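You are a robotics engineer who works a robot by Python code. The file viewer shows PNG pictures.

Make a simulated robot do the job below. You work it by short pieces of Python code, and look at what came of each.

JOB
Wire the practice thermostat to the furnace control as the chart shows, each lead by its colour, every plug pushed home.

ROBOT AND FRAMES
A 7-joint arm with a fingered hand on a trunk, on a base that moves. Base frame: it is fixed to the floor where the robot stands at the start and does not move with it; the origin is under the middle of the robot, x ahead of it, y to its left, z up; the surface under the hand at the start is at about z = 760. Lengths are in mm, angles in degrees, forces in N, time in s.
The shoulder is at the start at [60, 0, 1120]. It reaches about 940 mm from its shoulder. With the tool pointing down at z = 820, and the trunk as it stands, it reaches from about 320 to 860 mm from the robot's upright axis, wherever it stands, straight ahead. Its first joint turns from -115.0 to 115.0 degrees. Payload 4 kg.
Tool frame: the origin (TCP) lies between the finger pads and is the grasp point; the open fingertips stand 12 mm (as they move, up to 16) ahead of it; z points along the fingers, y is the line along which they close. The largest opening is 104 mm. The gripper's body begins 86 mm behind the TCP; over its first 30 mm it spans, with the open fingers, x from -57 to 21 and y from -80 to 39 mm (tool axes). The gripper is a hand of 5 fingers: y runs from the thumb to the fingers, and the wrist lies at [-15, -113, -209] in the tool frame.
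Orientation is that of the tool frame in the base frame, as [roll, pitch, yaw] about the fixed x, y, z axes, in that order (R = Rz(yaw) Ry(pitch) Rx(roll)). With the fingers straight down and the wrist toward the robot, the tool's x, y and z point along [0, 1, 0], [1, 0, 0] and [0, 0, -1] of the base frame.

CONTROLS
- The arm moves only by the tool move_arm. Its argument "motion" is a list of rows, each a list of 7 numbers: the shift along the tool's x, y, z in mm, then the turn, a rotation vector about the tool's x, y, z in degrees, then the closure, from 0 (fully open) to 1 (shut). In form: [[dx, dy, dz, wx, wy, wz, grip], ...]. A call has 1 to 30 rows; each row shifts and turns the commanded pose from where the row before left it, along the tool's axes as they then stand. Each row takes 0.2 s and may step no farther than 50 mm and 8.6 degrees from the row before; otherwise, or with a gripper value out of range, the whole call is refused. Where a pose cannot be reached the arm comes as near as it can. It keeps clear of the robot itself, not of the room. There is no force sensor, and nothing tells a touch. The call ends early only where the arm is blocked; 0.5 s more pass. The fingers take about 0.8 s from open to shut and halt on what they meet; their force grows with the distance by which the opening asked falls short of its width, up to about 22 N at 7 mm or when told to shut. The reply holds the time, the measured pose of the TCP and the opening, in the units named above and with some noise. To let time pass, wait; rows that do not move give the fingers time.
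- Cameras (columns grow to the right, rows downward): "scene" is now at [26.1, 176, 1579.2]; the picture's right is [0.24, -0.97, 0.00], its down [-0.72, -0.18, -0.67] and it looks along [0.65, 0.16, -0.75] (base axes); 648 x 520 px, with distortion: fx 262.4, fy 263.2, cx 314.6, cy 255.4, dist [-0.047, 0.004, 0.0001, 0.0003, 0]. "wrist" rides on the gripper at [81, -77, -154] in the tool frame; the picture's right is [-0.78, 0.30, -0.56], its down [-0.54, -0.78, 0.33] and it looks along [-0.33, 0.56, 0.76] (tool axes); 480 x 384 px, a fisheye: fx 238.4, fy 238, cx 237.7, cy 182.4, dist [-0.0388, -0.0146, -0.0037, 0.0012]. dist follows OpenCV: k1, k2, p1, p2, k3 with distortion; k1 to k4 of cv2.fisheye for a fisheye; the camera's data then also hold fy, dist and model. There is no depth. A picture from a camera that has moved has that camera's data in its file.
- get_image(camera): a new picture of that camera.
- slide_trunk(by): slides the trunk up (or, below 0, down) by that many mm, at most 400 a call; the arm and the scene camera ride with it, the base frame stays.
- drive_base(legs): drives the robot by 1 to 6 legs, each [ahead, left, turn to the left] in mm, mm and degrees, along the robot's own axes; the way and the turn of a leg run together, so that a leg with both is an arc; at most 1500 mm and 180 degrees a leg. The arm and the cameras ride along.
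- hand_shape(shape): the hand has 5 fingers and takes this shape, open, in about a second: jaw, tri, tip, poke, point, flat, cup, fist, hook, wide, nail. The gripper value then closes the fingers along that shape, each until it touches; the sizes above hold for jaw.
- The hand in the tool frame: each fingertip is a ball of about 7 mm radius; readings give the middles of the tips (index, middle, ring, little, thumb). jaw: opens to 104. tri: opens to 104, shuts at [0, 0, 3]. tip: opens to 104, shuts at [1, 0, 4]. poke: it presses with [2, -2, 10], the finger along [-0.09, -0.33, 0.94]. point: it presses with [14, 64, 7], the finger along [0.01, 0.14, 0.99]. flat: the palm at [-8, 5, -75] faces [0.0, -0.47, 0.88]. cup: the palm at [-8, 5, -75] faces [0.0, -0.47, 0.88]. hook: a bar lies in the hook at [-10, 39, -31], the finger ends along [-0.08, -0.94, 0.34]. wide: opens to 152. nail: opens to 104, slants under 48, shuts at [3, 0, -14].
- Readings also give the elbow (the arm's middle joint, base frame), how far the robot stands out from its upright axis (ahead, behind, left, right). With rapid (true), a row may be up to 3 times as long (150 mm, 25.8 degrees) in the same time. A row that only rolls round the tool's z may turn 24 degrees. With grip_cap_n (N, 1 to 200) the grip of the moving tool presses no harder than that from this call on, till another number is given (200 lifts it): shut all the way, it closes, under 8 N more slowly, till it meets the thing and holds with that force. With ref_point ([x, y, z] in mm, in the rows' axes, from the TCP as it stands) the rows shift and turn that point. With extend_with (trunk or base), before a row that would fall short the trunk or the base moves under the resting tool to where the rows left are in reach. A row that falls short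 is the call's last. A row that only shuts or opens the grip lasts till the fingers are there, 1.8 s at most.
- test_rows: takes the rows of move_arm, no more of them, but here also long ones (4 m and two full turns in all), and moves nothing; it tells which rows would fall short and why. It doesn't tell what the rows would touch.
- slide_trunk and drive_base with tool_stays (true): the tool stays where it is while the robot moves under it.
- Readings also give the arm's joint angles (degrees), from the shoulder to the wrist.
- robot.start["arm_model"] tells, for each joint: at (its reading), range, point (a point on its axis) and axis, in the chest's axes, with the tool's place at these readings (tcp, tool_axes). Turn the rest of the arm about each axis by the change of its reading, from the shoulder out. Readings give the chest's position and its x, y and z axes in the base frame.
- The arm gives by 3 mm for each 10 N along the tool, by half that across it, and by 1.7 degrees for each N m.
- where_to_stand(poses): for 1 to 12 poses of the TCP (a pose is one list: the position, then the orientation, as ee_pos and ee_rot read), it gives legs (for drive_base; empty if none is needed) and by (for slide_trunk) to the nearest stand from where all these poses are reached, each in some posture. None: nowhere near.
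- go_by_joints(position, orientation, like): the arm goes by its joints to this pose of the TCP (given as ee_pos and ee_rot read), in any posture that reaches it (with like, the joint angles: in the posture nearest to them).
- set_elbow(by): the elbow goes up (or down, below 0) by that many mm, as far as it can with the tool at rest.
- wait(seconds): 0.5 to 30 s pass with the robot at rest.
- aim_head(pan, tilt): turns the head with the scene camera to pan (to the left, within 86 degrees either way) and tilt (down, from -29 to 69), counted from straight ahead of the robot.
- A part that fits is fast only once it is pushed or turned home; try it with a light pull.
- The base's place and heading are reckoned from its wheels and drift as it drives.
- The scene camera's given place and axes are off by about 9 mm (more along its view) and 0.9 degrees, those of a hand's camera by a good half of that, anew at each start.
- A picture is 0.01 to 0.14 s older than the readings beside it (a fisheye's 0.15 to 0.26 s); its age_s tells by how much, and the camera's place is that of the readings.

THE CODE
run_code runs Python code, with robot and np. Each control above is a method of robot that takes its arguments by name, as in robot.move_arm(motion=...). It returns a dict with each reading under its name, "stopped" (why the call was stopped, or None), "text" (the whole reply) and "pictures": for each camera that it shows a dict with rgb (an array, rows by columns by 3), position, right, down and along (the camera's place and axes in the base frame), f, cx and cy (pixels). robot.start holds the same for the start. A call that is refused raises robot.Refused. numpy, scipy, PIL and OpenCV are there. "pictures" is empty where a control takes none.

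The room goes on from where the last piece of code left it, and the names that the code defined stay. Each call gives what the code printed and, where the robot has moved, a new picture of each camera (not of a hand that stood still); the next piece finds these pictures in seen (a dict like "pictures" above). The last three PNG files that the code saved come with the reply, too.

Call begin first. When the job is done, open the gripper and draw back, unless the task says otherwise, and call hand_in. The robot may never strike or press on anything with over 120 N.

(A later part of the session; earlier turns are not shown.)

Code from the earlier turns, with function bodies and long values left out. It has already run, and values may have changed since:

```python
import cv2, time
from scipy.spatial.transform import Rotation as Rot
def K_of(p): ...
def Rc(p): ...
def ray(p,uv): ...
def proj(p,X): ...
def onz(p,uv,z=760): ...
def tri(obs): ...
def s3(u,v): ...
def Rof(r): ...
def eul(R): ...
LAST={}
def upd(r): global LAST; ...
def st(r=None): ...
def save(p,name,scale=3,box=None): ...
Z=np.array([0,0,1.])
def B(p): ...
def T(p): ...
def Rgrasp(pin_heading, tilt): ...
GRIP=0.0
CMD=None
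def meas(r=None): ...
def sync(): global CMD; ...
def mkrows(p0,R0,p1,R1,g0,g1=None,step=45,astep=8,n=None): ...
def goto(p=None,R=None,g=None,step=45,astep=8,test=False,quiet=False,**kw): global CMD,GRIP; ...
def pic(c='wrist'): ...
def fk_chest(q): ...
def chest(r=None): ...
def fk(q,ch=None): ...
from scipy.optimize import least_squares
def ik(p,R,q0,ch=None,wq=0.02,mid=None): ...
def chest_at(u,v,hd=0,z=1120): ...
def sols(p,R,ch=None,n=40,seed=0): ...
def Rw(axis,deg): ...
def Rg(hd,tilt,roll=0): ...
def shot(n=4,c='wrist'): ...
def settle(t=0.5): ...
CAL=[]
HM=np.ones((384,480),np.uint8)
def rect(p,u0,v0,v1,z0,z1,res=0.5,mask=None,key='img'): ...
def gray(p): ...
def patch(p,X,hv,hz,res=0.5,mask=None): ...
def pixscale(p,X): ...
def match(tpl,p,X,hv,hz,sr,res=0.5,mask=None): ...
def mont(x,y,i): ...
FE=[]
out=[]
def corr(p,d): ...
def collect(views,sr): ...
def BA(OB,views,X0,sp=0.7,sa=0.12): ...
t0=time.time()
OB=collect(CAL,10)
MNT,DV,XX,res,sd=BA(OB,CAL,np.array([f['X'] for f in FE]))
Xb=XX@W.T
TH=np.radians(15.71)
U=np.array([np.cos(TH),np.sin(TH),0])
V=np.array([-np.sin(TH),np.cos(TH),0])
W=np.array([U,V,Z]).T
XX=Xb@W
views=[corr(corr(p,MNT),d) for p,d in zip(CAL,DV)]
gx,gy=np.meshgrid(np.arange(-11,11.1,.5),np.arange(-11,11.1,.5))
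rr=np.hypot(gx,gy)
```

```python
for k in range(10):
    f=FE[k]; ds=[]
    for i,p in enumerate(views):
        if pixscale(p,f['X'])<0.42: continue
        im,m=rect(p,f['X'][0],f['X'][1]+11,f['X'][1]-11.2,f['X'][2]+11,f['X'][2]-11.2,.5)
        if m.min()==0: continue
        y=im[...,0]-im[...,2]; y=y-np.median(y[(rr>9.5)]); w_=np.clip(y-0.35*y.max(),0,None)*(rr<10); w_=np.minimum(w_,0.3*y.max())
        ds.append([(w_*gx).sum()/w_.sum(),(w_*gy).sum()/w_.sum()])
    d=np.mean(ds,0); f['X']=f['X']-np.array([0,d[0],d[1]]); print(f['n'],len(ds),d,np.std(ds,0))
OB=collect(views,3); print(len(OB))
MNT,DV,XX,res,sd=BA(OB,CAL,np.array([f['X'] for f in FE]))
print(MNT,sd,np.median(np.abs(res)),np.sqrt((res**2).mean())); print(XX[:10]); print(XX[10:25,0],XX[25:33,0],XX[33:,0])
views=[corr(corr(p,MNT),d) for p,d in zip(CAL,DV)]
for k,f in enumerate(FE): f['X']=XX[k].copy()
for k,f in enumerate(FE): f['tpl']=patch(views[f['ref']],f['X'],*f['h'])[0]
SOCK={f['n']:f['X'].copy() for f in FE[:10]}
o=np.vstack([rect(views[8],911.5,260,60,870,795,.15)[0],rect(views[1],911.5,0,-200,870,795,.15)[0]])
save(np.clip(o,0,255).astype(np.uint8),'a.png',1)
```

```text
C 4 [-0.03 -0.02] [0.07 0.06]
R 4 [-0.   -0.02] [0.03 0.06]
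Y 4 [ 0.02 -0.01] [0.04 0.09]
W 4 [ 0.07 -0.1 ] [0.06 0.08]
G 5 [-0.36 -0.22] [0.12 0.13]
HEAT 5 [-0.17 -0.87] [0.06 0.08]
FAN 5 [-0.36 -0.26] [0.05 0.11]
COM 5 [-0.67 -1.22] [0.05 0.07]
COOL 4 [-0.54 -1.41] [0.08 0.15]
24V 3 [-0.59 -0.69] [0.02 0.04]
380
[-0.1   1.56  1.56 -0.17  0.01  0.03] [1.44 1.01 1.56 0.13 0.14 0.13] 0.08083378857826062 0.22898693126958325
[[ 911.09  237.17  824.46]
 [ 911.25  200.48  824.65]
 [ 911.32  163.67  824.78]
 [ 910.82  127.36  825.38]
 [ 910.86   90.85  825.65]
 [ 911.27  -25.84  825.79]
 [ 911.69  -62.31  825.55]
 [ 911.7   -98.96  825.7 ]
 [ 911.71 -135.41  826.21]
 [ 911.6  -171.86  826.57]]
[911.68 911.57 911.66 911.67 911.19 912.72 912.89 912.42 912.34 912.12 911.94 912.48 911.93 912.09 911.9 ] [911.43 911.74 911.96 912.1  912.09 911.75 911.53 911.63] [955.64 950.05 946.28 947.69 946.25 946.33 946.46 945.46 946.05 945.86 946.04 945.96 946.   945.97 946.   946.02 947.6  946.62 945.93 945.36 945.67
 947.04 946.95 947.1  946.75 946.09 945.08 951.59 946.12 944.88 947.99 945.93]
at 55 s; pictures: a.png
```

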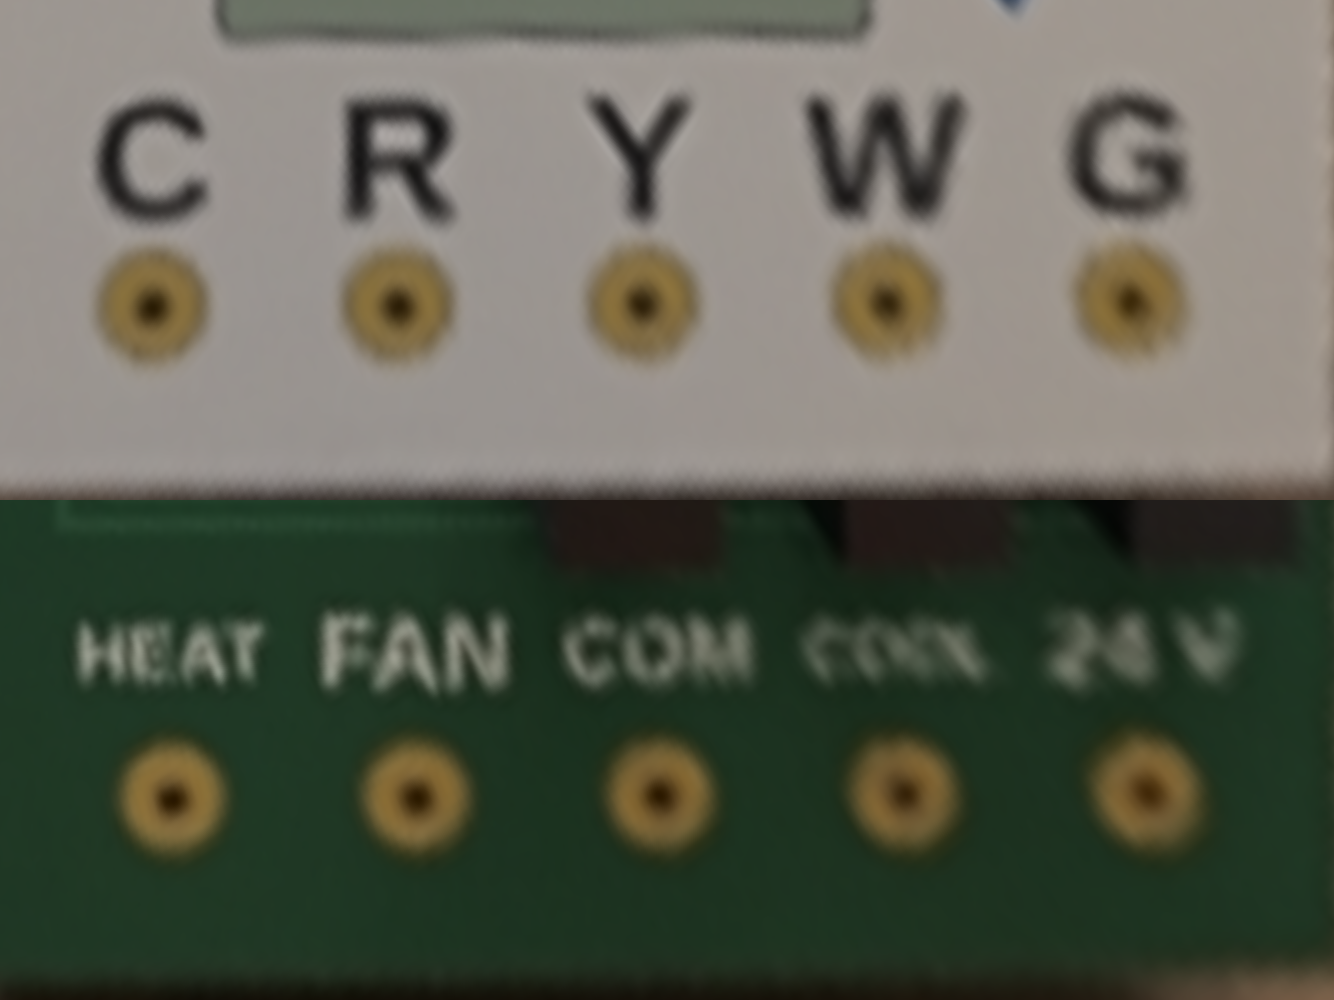

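```python
def BA2(OB,views,X0,m0,sp=0.7,sa=0.12,its=12,sig=0.1):
    nv=len(views); nf=len(X0); ki=OB[:,0].astype(int); vi=OB[:,1].astype(int); n=len(OB)
    m=np.array(m0,float); dv=np.zeros((nv,6)); X=X0.copy()
    def f(m,dv,X):
        res=np.zeros((n,2)); Xb=X@W.T
        for i in range(nv):
            s=vi==i; res[s]=proj(corr(corr(views[i],m),dv[i]),Xb[ki[s]])-OB[s,2:4]
        return res
    N=6+6*nv+3*nf; pw=np.r_[1/np.array([8]*3+[1]*3),np.tile(1/np.array([sp]*3+[sa]*3),nv),np.full(3*nf,1/50)]
    for it in range(its):
        r=f(m,dv,X); J=np.zeros((n,2,N)); h=1e-3
        for a in range(6):
            e=np.zeros(6); e[a]=h
            J[:,:,a]=(f(m+e,dv,X)-r)/h; J[np.arange(n),:,6+6*vi+a]=(f(m,dv+e,X)-r)/h
        for a in range(3):
            e=np.zeros(3); e[a]=h; J[np.arange(n),:,6+6*nv+3*ki+a]=(f(m,dv,X+e)-r)/h
        c=max(0.15,3*0.5**it); w=1/sig/np.sqrt(1+(np.linalg.norm(r,axis=1)/c)**2)
        Jw=(J*w[:,None,None]).reshape(-1,N); rw=(r*w[:,None]).ravel()
        x=np.r_[m,dv.ravel(),(X-X0).ravel()]
        H=Jw.T@Jw+np.diag(pw**2); d=-np.linalg.solve(H,Jw.T@rw+pw**2*x)
        m=m+d[:6]; dv=dv+d[6:6+6*nv].reshape(nv,6); X=X+d[6+6*nv:].reshape(nf,3)
    return m,dv,X,f(m,dv,X),np.sqrt(np.diag(np.linalg.inv(H)))[:6]
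for rep in range(2):
    MNT,DV,XX,res,sd=BA2(OB,CAL,np.array([f['X'] for f in FE]),MNT)
    print(MNT,sd,np.median(np.abs(res)),np.sqrt((res**2).mean()))
    views=[corr(corr(p,MNT),d) for p,d in zip(CAL,DV)]
    for k,f in enumerate(FE): f['X']=XX[k].copy()
    if rep==0: OB=collect(views,3)
print(DV.std(0)); print(XX[:10]); print(XX[10:25,0],XX[25:33,0],XX[33:,0])
# same, from the tool readings and from their mean with the camera's given pose
CT0=np.mean([p['ee'][1].T@(p['position']-p['ee'][0]) for p in CAL],0); CR0=Rot.from_matrix([p['ee'][1].T@Rc(p) for p in CAL]).mean().as_matrix(); print(CT0)
def from_ee(p,key='ee'):
    q=dict(p); pm,Rm=p[key]; q['position']=pm+Rm@CT0; q['right'],q['down'],q['along']=(Rm@CR0).T; return q
for key in ('ee','cmd'):
    a=BA2(OB,[from_ee(p,key) for p in CAL],XX,MNT); print(key,a[0],a[1].std(0))
```

```text
[-1.02  6.86  7.72 -0.26  0.02  0.33] [0.74 0.68 0.86 0.09 0.1  0.1 ] 0.018747125931767528 0.03668820210510534
[-1.    6.88  7.74 -0.26  0.02  0.33] [0.74 0.68 0.86 0.09 0.1  0.1 ] 0.018437887082455973 0.0363863166982896
[0.4  0.53 0.68 0.04 0.06 0.06]
[[ 911.51  234.51  824.99]
 [ 911.59  198.63  825.03]
 [ 911.62  162.49  825.02]
 [ 911.58  126.58  824.96]
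 [ 911.57   90.54  825.15]
 [ 911.76  -25.18  825.21]
 [ 911.87  -61.11  825.28]
 [ 911.87  -97.17  825.33]
 [ 911.78 -133.04  825.68]
 [ 911.73 -169.    825.81]]
[911.74 911.76 911.8  911.78 911.78 911.73 911.85 911.79 911.83 911.83 911.86 911.71 911.87 911.83 911.82] [911.98 911.99 912.05 912.12 912.1  911.93 911.95 911.83] [955.64 945.52 945.47 945.55 945.76 945.74 945.58 945.58 945.84 945.85 945.71 945.81 945.76 945.75 945.7  945.72 945.47 945.51 945.56 945.61 945.65
 945.85 945.88 945.92 945.86 945.96 945.98 945.68 945.97 945.85 945.63 945.75]
[  81.97  -76.41 -153.98]
ee [-0.47  7.1   6.35 -0.34 -0.01  0.38] [0.64 0.44 0.39 0.04 0.07 0.06]
cmd [ 0.24  8.01  6.12 -0.18 -0.16  0.43] [0.54 0.87 0.7  0.07 0.06 0.11]
at 55 s; pictures: none, as the robot has not moved
```

```python
def fuse0(p):
    a=from_ee(p); q=dict(p); q['position']=(a['position']+p['position'])/2
    q['right'],q['down'],q['along']=Rot.from_matrix([Rc(a),Rc(p)]).mean().as_matrix().T; return q
F0=[fuse0(p) for p in CAL]
MNT,DV,XX,res,sd=BA2(OB,F0,XX,MNT,sp=0.45,sa=0.07); print(MNT,sd,DV.std(0)); print(XX[:10])
views=[corr(corr(p,MNT),d) for p,d in zip(F0,DV)]
for k,f in enumerate(FE): f['X']=XX[k].copy()
for k,f in enumerate(FE): f['tpl']=patch(views[f['ref']],f['X'],*f['h'])[0]
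SOCK={f['n']:f['X'].copy() for f in FE[:10]}
CT=CT0+CR0@MNT[:3]; CR=CR0@Rot.from_rotvec(np.radians(MNT[3:])).as_matrix(); print(CT)
O=np.zeros(3)
def B(p): return np.array(p,float)@W.T+O
def T(p): return (np.array(p,float)-O)@W
def D(p): return W@np.array(p,float)
def Rgrasp(hd,tilt):
    h=np.radians(hd); a=np.radians(tilt); d=D([np.cos(h),np.sin(h),0])
    z=np.sin(a)*d-np.cos(a)*Z; x=np.cos(a)*d+np.sin(a)*Z
    return np.array([x,np.cross(z,x),z]).T
def Rg(hd,tilt,roll=0):
    return Rw(D([np.cos(np.radians(hd)),np.sin(np.radians(hd)),0]),roll)@Rgrasp(hd,tilt)
def rect(p,u0,v0,v1,z0,z1,res=0.5,mask=None,key='img'):
    vv,zz=np.meshgrid(np.arange(v0,v1,-res),np.arange(z0,z1,-res))
    uv=proj(p,B(np.stack([np.full_like(vv,u0,dtype=float),vv,zz],-1).reshape(-1,3))).reshape(*vv.shape,2).astype(np.float32)
    return cv2.remap(p[key].astype(np.float32),uv[...,0],uv[...,1],cv2.INTER_CUBIC),cv2.remap(HM if mask is None else mask,uv[...,0],uv[...,1],cv2.INTER_NEAREST)
def top(p,u0,u1,v0,v1,z=767,res=0.25):
    # seen from above: up = +u, left = +v
    vv,uu=np.meshgrid(np.arange(v1,v0,-res),np.arange(u1,u0,-res))
    uv=proj(p,B(np.stack([uu,vv,np.full_like(vv,z,dtype=float)],-1).reshape(-1,3))).reshape(*vv.shape,2).astype(np.float32)
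    return np.clip(cv2.remap(p['img'] if 'img' in p else p['rgb'].astype(np.float32),uv[...,0],uv[...,1],cv2.INTER_CUBIC),0,255).astype(np.uint8)
def look(n=4):
    p=shot(n); gray(p); return corr(fuse0(p),MNT)
def toolpose(p):
    R=Rc(p)@CR.T; return p['position']-R@CT,R
def goto(p=None,R=None,g=None,step=45,astep=8,test=False,quiet=False,**kw):
    global CMD,GRIP
    p0,R0=CMD
    p=p0 if p is None else np.array(p,float); R=R0 if R is None else R
    rows=mkrows(p0,R0,p,R,GRIP,g,step,astep)
    if test:
        t=robot.test_rows(motion=rows[:30]); print(t['text']); return t
    for i in range(0,len(rows),30):
        r=upd(robot.move_arm(motion=rows[i:i+30],**kw))
        if r['stopped']:
            GRIP=rows[min(i+29,len(rows)-1)][6]; sync(); print(r['text']); return r
    CMD=(p,R)
    if g is not None: GRIP=g
    pm,Rm=meas()
    e=(pm-p)@W; ea=np.degrees(Rot.from_matrix(Rm@R.T).as_rotvec())@W
    if not quiet or np.linalg.norm(e)>4: print('at',T(pm),'err',e,'aerr',ea,'w',r['width'],'q',r['joint angles'])
    if np.linalg.norm(e)>8: print(r['text'])
    return r
def pnp(p,sr=4,mask=None,verbose=True,thr=0.8):
    gray(p); q=p
    for rep in range(2):
        ob=[]
        for f in FE:
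            c=(B(f['X'])-q['position'])@Rc(q)
            if c[2]<0 or pixscale(q,f['X'])<0.22: continue
            m=match(f['tpl'],q,f['X'],*f['h'],sr if rep==0 else 2,mask=mask)
            if m and m[1]>thr: ob.append([*B(f['X']),*m[0]])
        ob=np.array(ob)
        if len(ob)<5: print('pnp: few features',len(ob)); return p
        pw=np.array([1/2.]*3+[1/.3]*3) if sr<=5 else np.array([1/20.]*3+[1/2.]*3)
        s=least_squares(lambda d: np.r_[(proj(corr(p,d),ob[:,:3])-ob[:,3:]).ravel()/.08,d*pw],np.zeros(6),loss='soft_l1')
        s=least_squares(lambda d: np.r_[(proj(corr(p,d),ob[:,:3])-ob[:,3:]).ravel()/.08,d*pw],s.x,loss='cauchy',f_scale=2)
        q=corr(p,s.x)
    if verbose: print('pnp n',len(ob),'med px',round(float(np.median(np.abs(s.fun[:-6]))*.08),3),'tcp shift',(toolpose(q)[0]-toolpose(p)[0])@W,'rot',s.x[3:])
    return q
goto(B([760,-180,880]),Rg(0,35),g=0.5); settle(); L1=look(); L1=pnp(L1)
goto(B([770,-210,815]),Rg(0,40)); settle(); L2=look(); L2=pnp(L2)
save(L2,'a.png',3)
save(np.hstack([top(p,780,900,-240,-130) for p in (L1,L2)]),'b.png',2)
print(LAST['fingertips'])
```

```text
[-0.75  7.07  7.18 -0.31 -0.    0.35] [0.49 0.45 0.57 0.06 0.06 0.06] [0.37 0.35 0.37 0.02 0.04 0.04]
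[[ 911.18  235.32  825.19]
 [ 911.25  199.43  825.21]
 [ 911.31  163.26  825.15]
 [ 911.3   127.32  825.01]
 [ 911.3    91.25  825.17]
 [ 911.52  -24.6   825.09]
 [ 911.63  -60.56  825.13]
 [ 911.68  -96.66  825.12]
 [ 911.65 -132.59  825.38]
 [ 911.65 -168.61  825.45]]
[  76.37  -78.12 -145.75]
at [ 760.47 -178.89  879.7 ] err [ 0.47  1.11 -0.3 ] aerr [ 0.25  0.1  -0.14] w 51.6 q [9.0, 46.2, -11.5, 111.0, 50.5, -26.3, 33.4]
pnp n 11 med px 0.011 tcp shift [ 0.4  -0.31  1.32] rot [ 0.01 -0.01  0.03]
at [ 772.75 -209.46  815.6 ] err [2.75 0.54 0.6 ] aerr [ 0.    0.2  -0.21] w 51.7 q [18.8, 58.7, -4.7, 104.9, 34.5, -36.1, 46.9]
pnp: few features 4
[[0.4, 34.0, 5.0], [-9.3, -3.9, -47.0], [-25.1, -7.4, -54.3], [-35.3, -7.8, -62.1], [-1.1, -33.9, 3.3]]
at 59 s; pictures: scene, wrist, a.png, b.png
```

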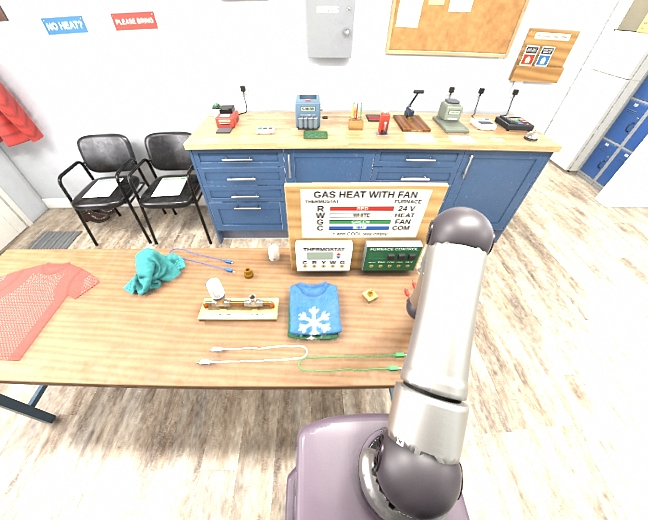

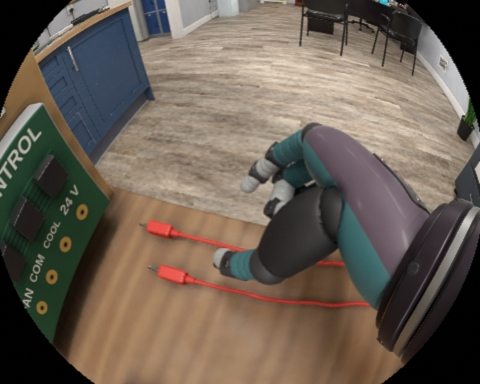

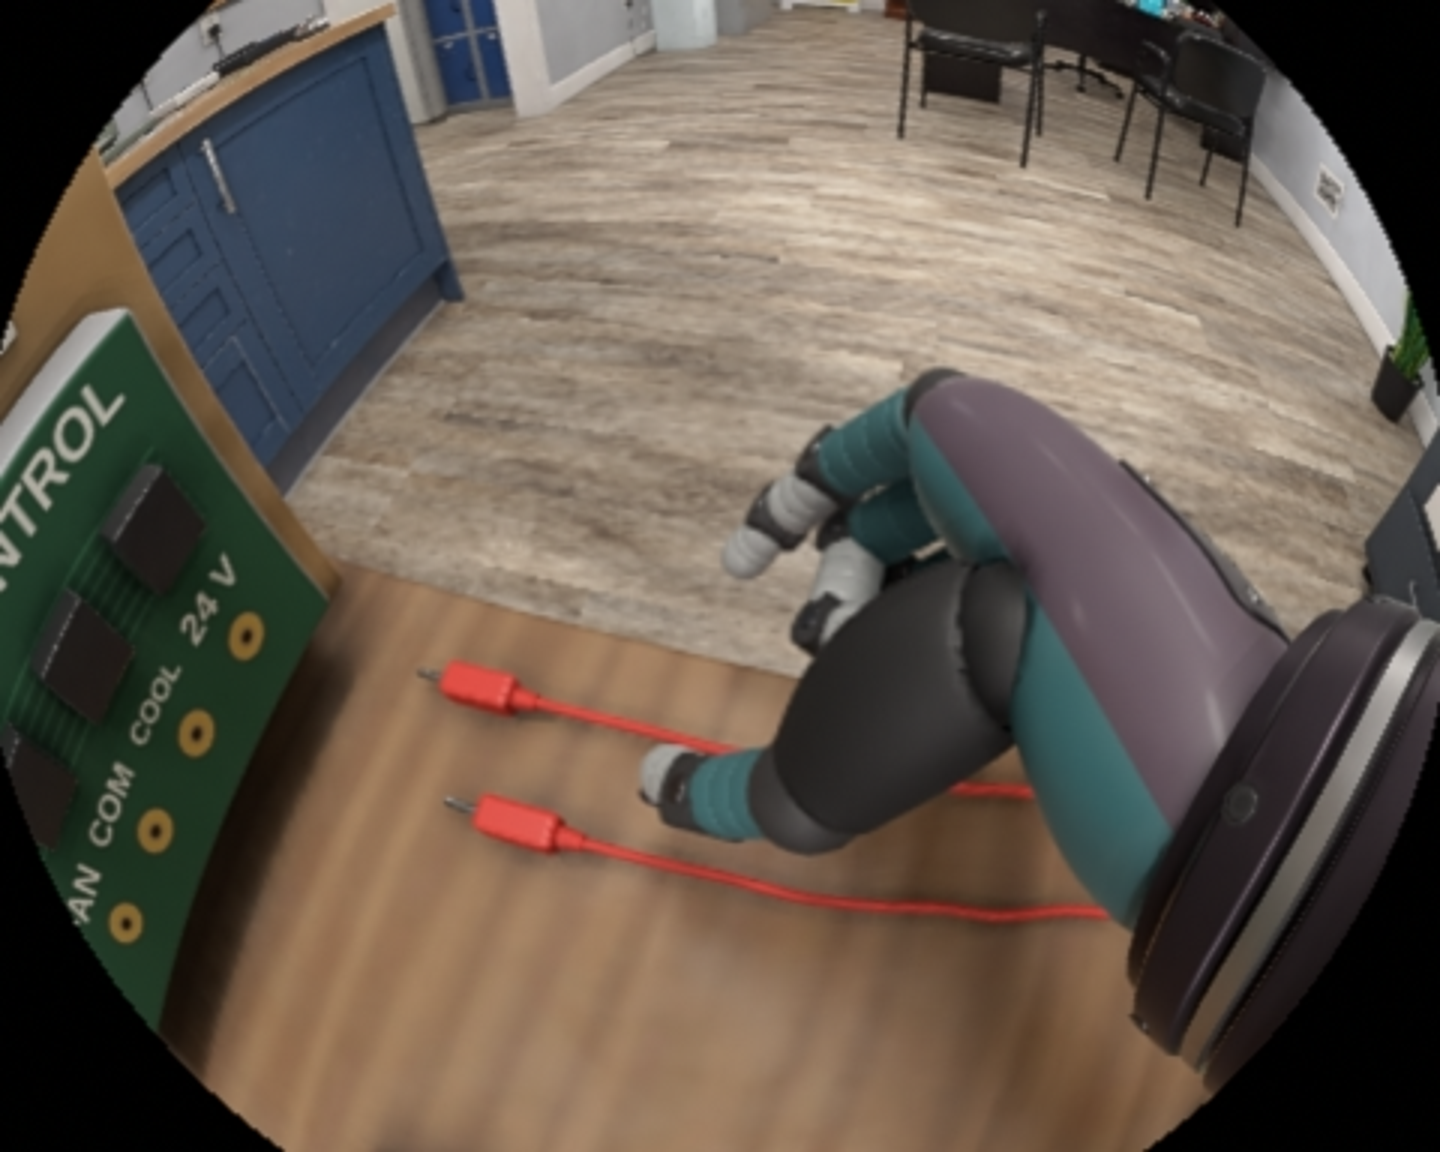

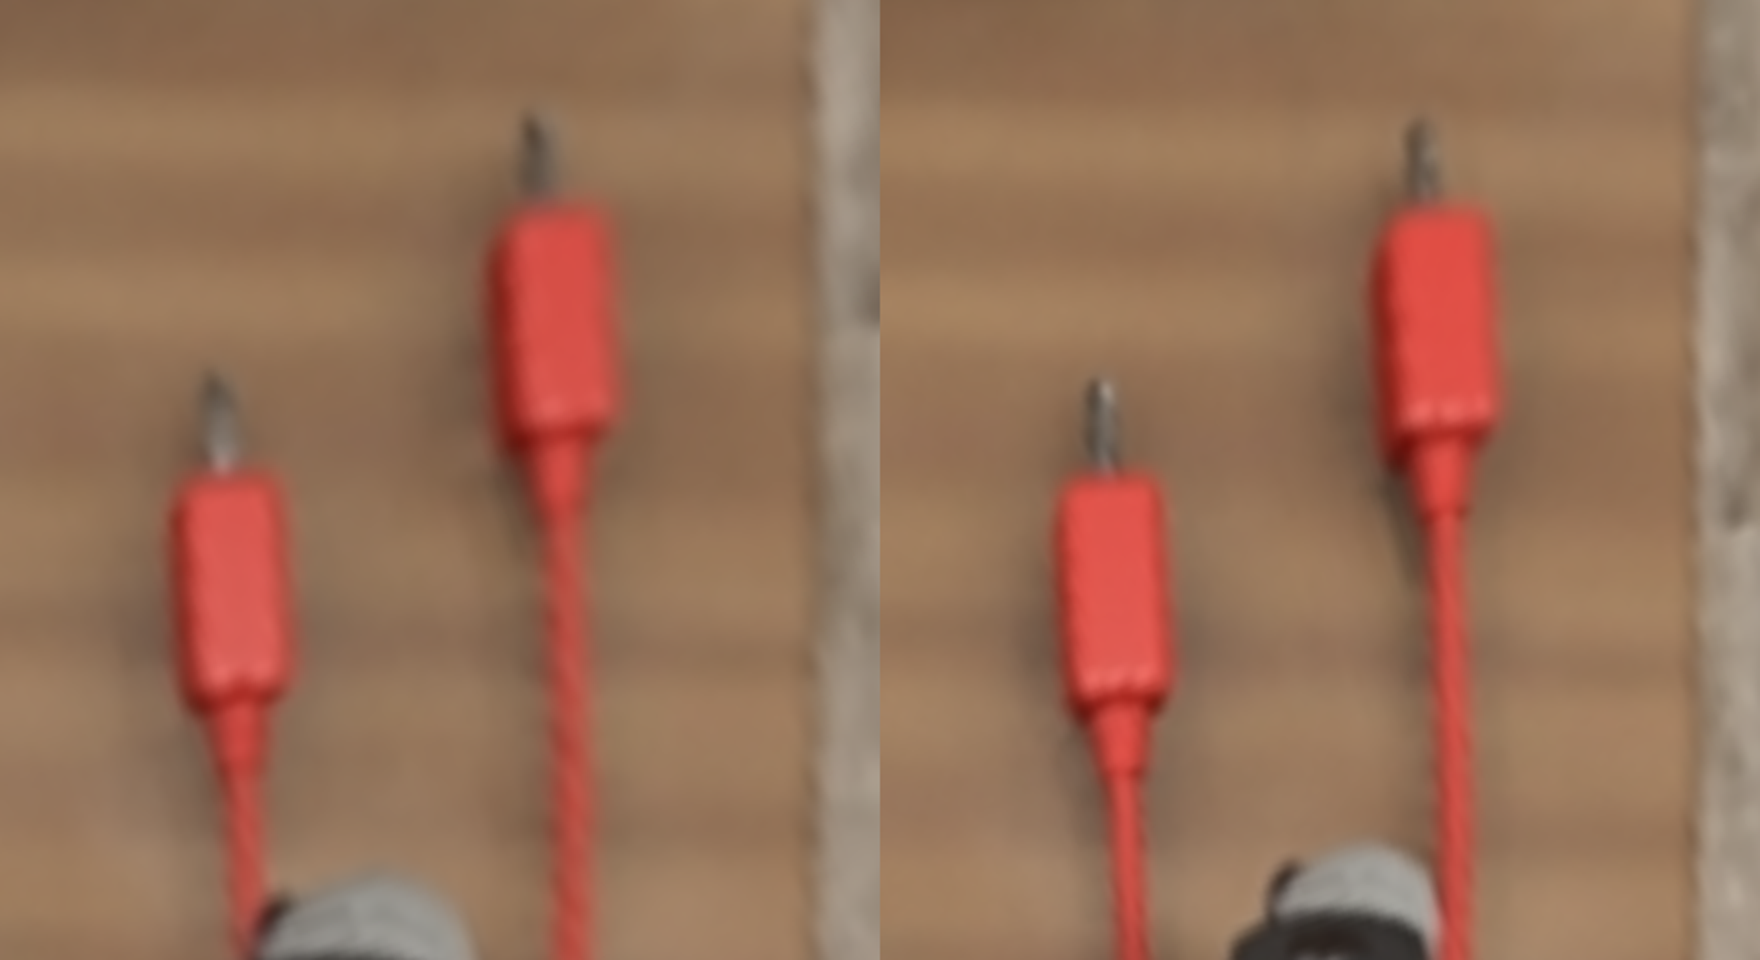

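```python
goto(B([790,-200,830]),Rg(0,40,-35)); settle(); L3=look(); L3=pnp(L3)
goto(B([780,-190,830]),Rg(0,45,20)); settle(); L4=look(); L4=pnp(L4)
goto(B([790,-160,825]),Rg(-45,40,0)); settle(); L5=look(); L5=pnp(L5)
LL=[L1,L2,L3,L4,L5]
def crop(p,X,hw=40,s=8):
    c=proj(p,X)[0]; x0,y0=int(c[0])-hw,int(c[1])-hw
    M=np.array([[s,0,-(x0-.5)*s-.5],[0,s,-(y0-.5)*s-.5]],float)
    im=cv2.warpAffine(p['img'],M,(2*hw*s,2*hw*s),flags=cv2.INTER_CUBIC)
    return np.ascontiguousarray(np.clip(im,0,255).astype(np.uint8)),M
ims=[crop(p,B([828,-160,767]),36,8) for p in LL]
save(np.vstack([np.hstack([i[0] for i in ims[:3]]),np.hstack([i[0] for i in ims[3:]]+[0*ims[0][0]])]),'a.png',1)
```

```text
at [ 790.37 -199.25  830.2 ] err [0.37 0.75 0.2 ] aerr [ 0.08 -0.1   0.1 ] w 51.7 q [0.5, 72.2, -12.6, 99.0, 55.3, -65.9, 31.8]
pnp n 6 med px 0.014 tcp shift [0.1  0.07 0.22] rot [0.07 0.06 0.09]
at [ 781.3  -188.29  830.6 ] err [1.3  1.71 0.6 ] aerr [ 0.24 -0.14  0.01] w 51.7 q [34.6, 54.5, 8.4, 105.1, 18.4, -23.5, 60.4]
pnp n 10 med px 0.02 tcp shift [ 0.35 -0.89  0.61] rot [-0.16  0.03 -0.18]
at [ 790.58 -158.28  824.8 ] err [ 0.58  1.72 -0.2 ] aerr [ 0.3  -0.02 -0.02] w 51.7 q [-2.0, 64.9, -8.7, 82.4, 121.2, -54.3, 12.0]
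pnp: few features 4
at 66 s; pictures: scene, wrist, a.png
```

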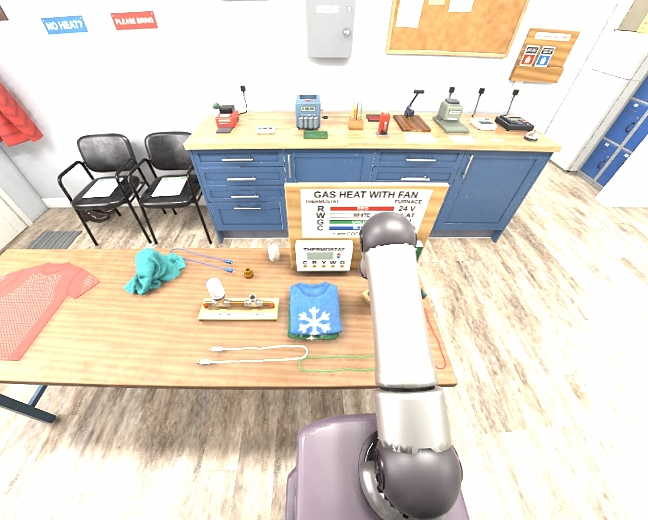

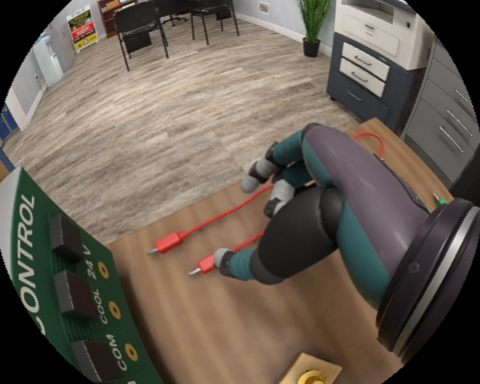

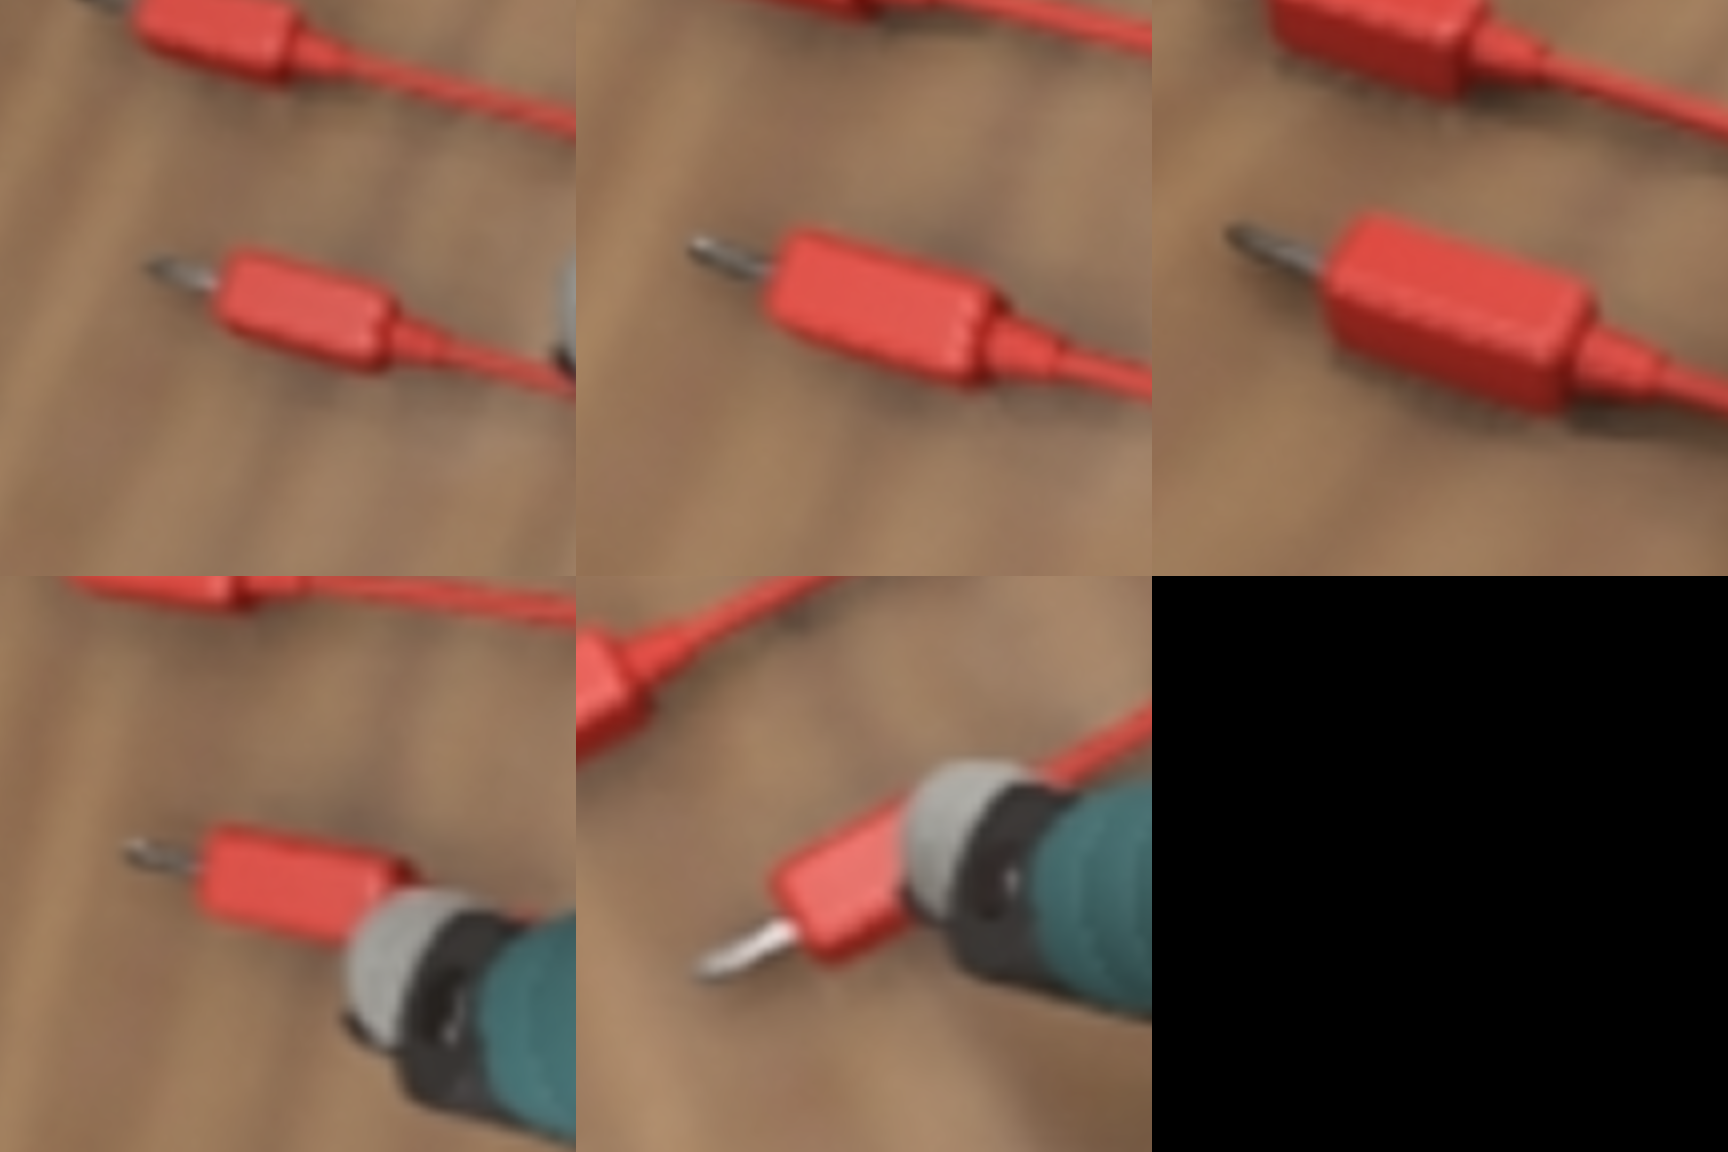

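```python
def uncrop(M,xy,i=0,n=3,sz=576):
    x,y=xy[0]-(i%n)*sz,xy[1]-(i//n)*sz
    return ((x-M[0,2])/M[0,0],(y-M[1,2])/M[1,1])
for name,l in {'tip':[(146,264),(692,241),(1227,232),(124,849),(697,972)],'relief':[(443,351),(1060,360),(1665,383),None,None]}.items():
    X,e=tri([(LL[i],uncrop(ims[i][1],xy,i)) for i,xy in enumerate(l) if xy]); print(name,T(X),np.round(e,1).tolist())
PL=dict(L=28,Wd=12,H=12,pin=14,rel=10)
def plug_lines(c,R,pl=None):
    pl=pl or PL; a,b,h=pl['L']/2,pl['Wd']/2,pl['H']/2
    segs=[]
    for s in (-1,1):
        for t in (-1,1):
            segs+= [[(-a,s*b,t*h),(a,s*b,t*h)],[(s*a,-b,t*h),(s*a,b,t*h)],[(s*a,t*b,-h),(s*a,t*b,h)]]
    segs+=[[(a,0,0),(a+pl['pin'],0,0)],[(-a,0,0),(-a-pl['rel'],0,0)]]
    return c+np.array(segs,float)@R.T
def draw(im,M,p,segs,col=(0,255,255)):
    for s in segs:
        uv=proj(p,s)@M[:,:2].T+M[:,2]
        cv2.line(im,tuple((uv[0]*16).astype(int)),tuple((uv[1]*16).astype(int)),col,1,cv2.LINE_AA,4)
def mark(im,M,p,X,col=(255,0,255),r=4):
    for uv in proj(p,X)@M[:,:2].T+M[:,2]: cv2.circle(im,tuple((uv*16).astype(int)),r*16,col,1,cv2.LINE_AA,4)
a=tri([(LL[i],uncrop(ims[i][1],xy,i)) for i,xy in enumerate([(146,264),(692,241),(1227,232),(124,849),(697,972)])])[0]
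b=tri([(LL[i],uncrop(ims[i][1],xy,i)) for i,xy in enumerate([(443,351),(1060,360),(1665,383)])])[0]
d=(a-b)/np.linalg.norm(a-b); print(np.linalg.norm(a-b),d@W)
def Rplug(hd,pitch=0,roll=0): return W@Rot.from_euler('xyz',[roll,-pitch,hd],degrees=True).as_matrix()
hd=np.degrees(np.arctan2((d@W)[1],(d@W)[0])); print(hd)
c=a-d*28
for p,(im,M) in zip(LL,ims): draw(im,M,p,plug_lines(c,Rplug(hd)))
save(np.vstack([np.hstack([i[0] for i in ims[:3]]),np.hstack([i[0] for i in ims[3:]]+[0*ims[0][0]])]),'a.png',1)
```

```text
tip [ 853.33 -157.33  766.51] [[0.2, -0.3], [-0.8, 0.4], [0.4, -0.1], [0.4, -0.1], [-0.1, 0.4]]
relief [ 803.6  -160.35  765.6 ] [[0.5, -0.0], [-0.1, 0.1], [-0.5, -0.1]]
49.82429061434672 [1.   0.06 0.02]
3.4764415635906722
at 66 s; pictures: a.png
```

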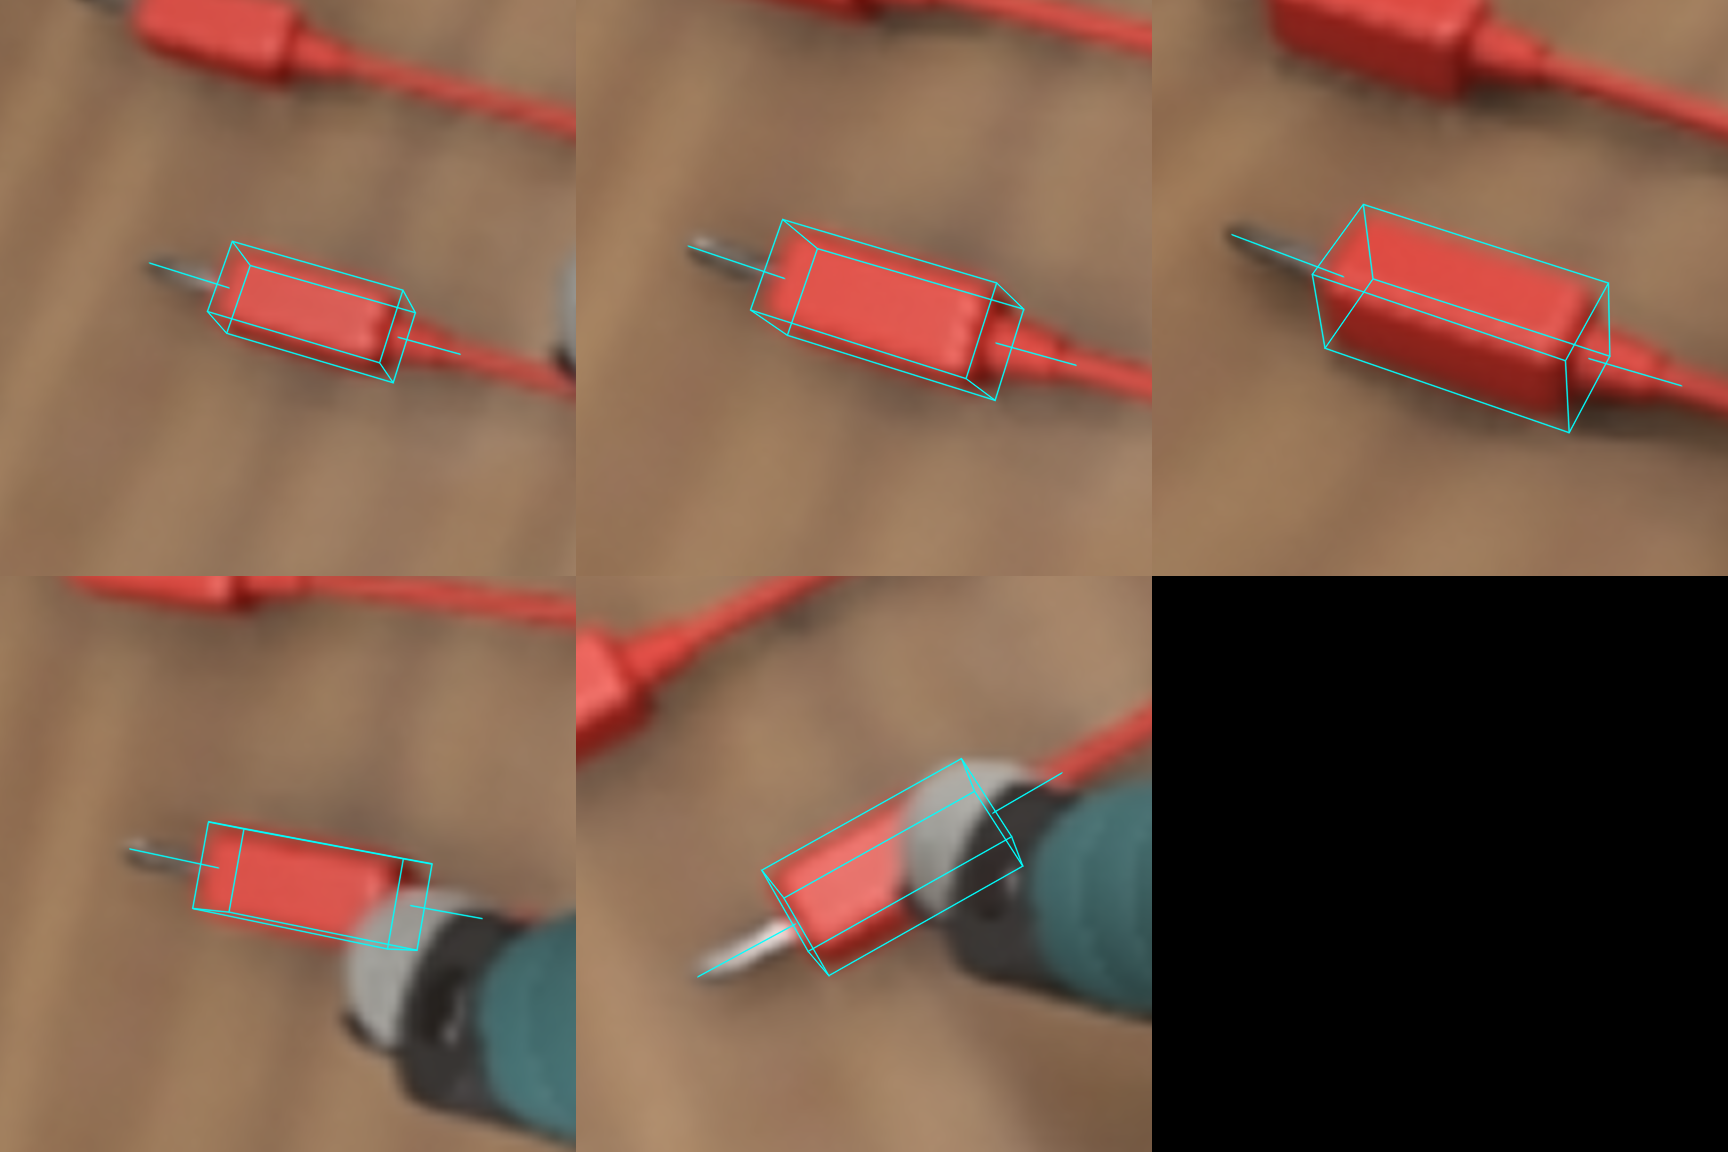

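```python
PL=dict(L=26,Wd=12,H=12,pin=14,rel=10)
def hvec(hd): return np.array([np.cos(np.radians(hd)),np.sin(np.radians(hd)),0])
def topview(p,c,hw=45,res=0.125,z=766,plug=None):
    im=np.ascontiguousarray(top(p,c[0]-hw,c[0]+hw,c[1]-hw,c[1]+hw,z,res))
    f=lambda X: np.array([(c[1]+hw-X[...,1])/res,(c[0]+hw-X[...,0])/res]).T
    if plug is not None:
        for s in plug_lines(B(plug[0]),Rplug(*plug[1:])):
            a=f(T(onz(p,proj(p,s),z))); cv2.line(im,tuple((a[0]*16).astype(int)),tuple((a[1]*16).astype(int)),(0,255,255),1,cv2.LINE_AA,4)
    return im,(lambda x,y: np.array([c[0]+hw-y*res,c[1]+hw-x*res,z]))
goto(B([820,-195,830]),Rg(3,35),g=0.7); settle()
print(LAST['fingertips'],LAST['width'])
H1=pnp(look())
cA=np.array([858,-199.5,766.])
save(np.hstack([topview(p,cA,plug=(cA,3.5))[0] for p in (L2,H1)]),'a.png',1)
```

```text
at [ 819.95 -192.72  829.4 ] err [-0.05  2.28 -0.6 ] aerr [-0.02  0.3  -0.11] w 27.9 q [6.3, 58.8, -16.6, 96.9, 46.5, -20.7, 39.1]
[[0.1, 22.2, 4.6], [-8.9, -3.1, -46.2], [-25.6, -7.0, -55.5], [-35.3, -7.8, -62.1], [-0.1, -22.9, 2.7]] 28.5
pnp n 8 med px 0.015 tcp shift [ 0.18 -0.88  0.87] rot [-0.07  0.02 -0.06]
at 68 s; pictures: scene, wrist, a.png
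```

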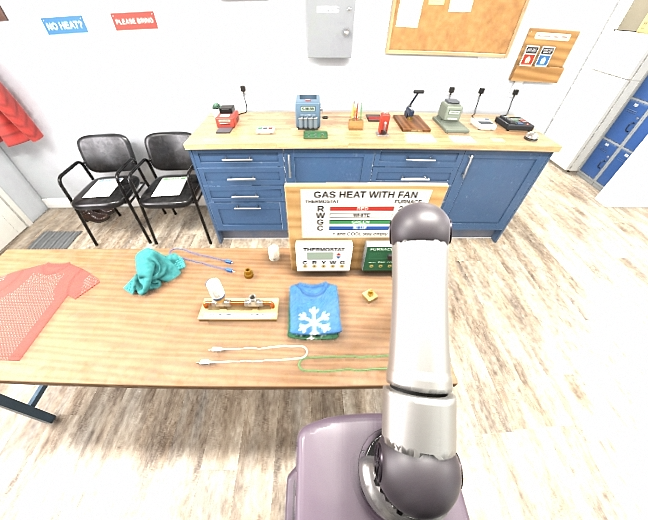

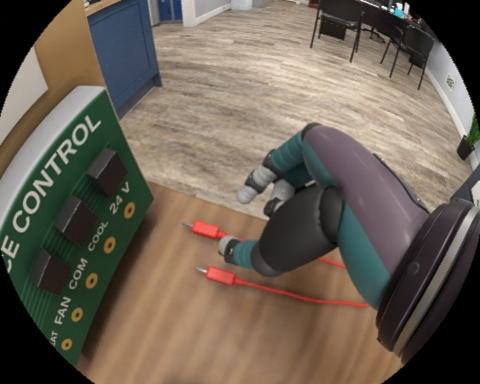

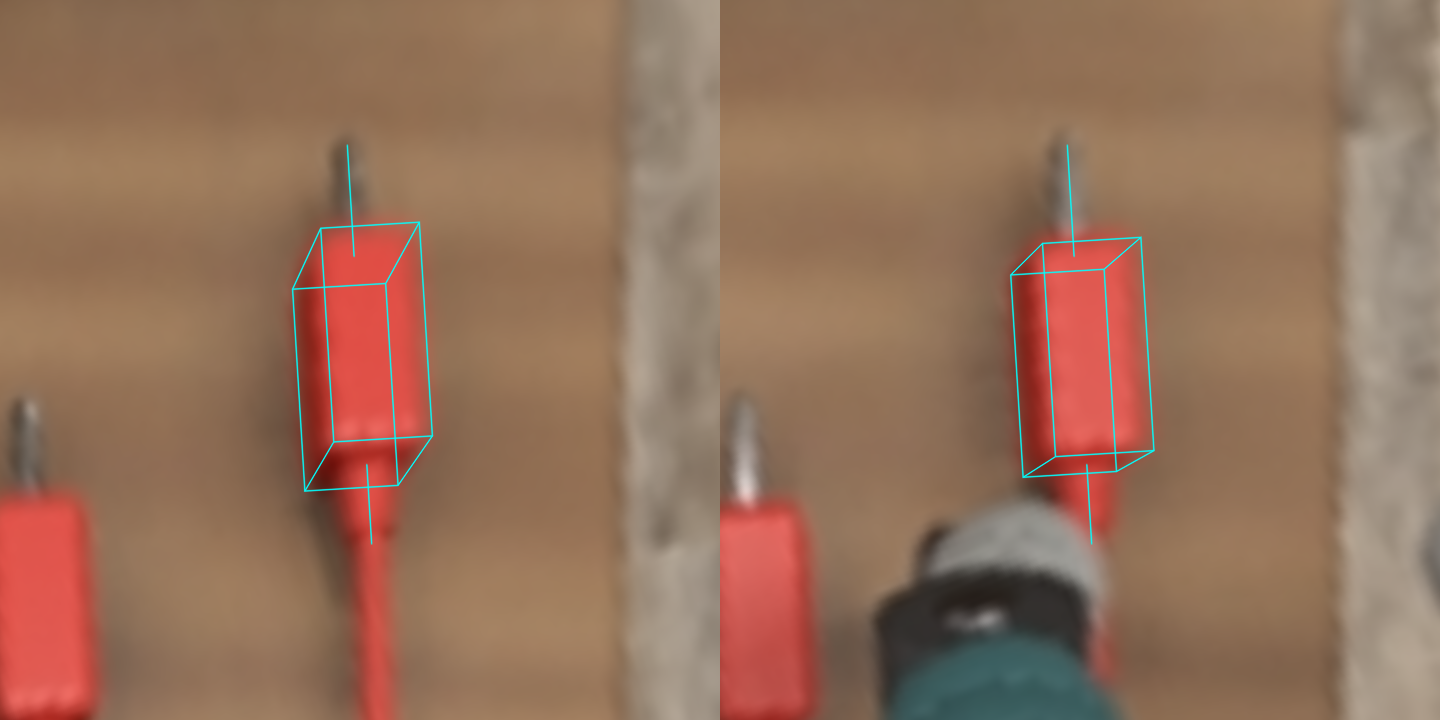

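```python
def circ(im,M,p,X,r,col=(255,255,0)):
    uv=proj(p,X)[0]@M[:,:2].T+M[:,2]; rad=r/np.linalg.norm(X-p['position'])*p['f']*M[0,0]
    cv2.circle(im,tuple((uv*16).astype(int)),int(rad*16),col,1,cv2.LINE_AA,4)
def handcrop(p,hw=45,s=10,plug=None,tips=True,extra=None):
    tp,tR=toolpose(p); im,M=crop(p,tp+tR@np.array([8,0,8]),hw,s)
    if tips:
        for i in (0,4): circ(im,M,p,tp+tR@np.array(p['tips'][i]),7)
    if plug is not None: draw(im,M,p,plug_lines(*plug))
    if extra is not None: mark(im,M,p,extra)
    return im,M
def fine(p,R,tol=0.6,n=3,usepnp=True,nshots=2):
    # servo the measured tool pose to (p,R)
    for i in range(n+1):
        settle(); q=look(nshots)
        if usepnp: q=pnp(q,verbose=False)
        tp,tR=toolpose(q); e=p-tp; er=Rot.from_matrix(R@tR.T)
        print(' fine err',e@W,np.degrees(er.as_rotvec())@W)
        if np.abs(e@W).max()<tol or i==n: return q
        goto(CMD[0]+e,er.as_matrix()@CMD[1],quiet=True)
PP=np.array([0,-0.3,3.5])
cA=np.array([858.8,-199.4,766.]); hdA=3.5
R=Rg(hdA,35); g=B(cA-2*hvec(hdA)+[0,0,2])-R@PP
goto(g+[0,0,20],R); q=fine(g+[0,0,20],R)
goto(CMD[0]+[0,0,-14],step=8); q=fine(g+[0,0,6],R); print(LAST['fingertips'])
save(handcrop(q,plug=(B(cA),Rplug(hdA)))[0],'a.png',1)
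```

```text
at [ 855.94 -199.93  791.  ] err [1.12 0.01 0.13] aerr [ 0.08  0.1  -0.05] w 28.5 q [4.8, 67.7, -19.0, 86.7, 49.9, -17.8, 39.4]
pnp: few features 4
 fine err [-1.43 -1.28 -0.23] [-0.17 -0.07  0.12]
pnp: few features 4
 fine err [-0.07 -0.34 -0.5 ] [-0.16 -0.05  0.13]
at [ 854.6  -199.14  777.6 ] err [1.21 2.08 0.96] aerr [ 0.24  0.17 -0.18] w 28.5 q [5.9, 69.4, -17.8, 85.9, 48.6, -19.1, 40.2]
pnp: few features 4
 fine err [ 0.26 -1.14 -0.74] [-0.16 -0.06  0.1 ]
pnp: few features 3
 fine err [0.47 1.21 0.54] [-0.28 -0.01  0.09]
pnp: few features 4
 fine err [-0.88 -0.08  0.52] [ 0.28 -0.08 -0.37]
pnp: few features 4
 fine err [ 1.3  -0.19 -0.26] [0.25 0.33 0.11]
[[0.1, 22.2, 4.6], [-8.9, -3.1, -46.2], [-25.6, -7.0, -55.5], [-35.3, -7.8, -62.1], [0.6, -23.4, 3.3]]
at 75 s; pictures: scene, wrist, a.png
```

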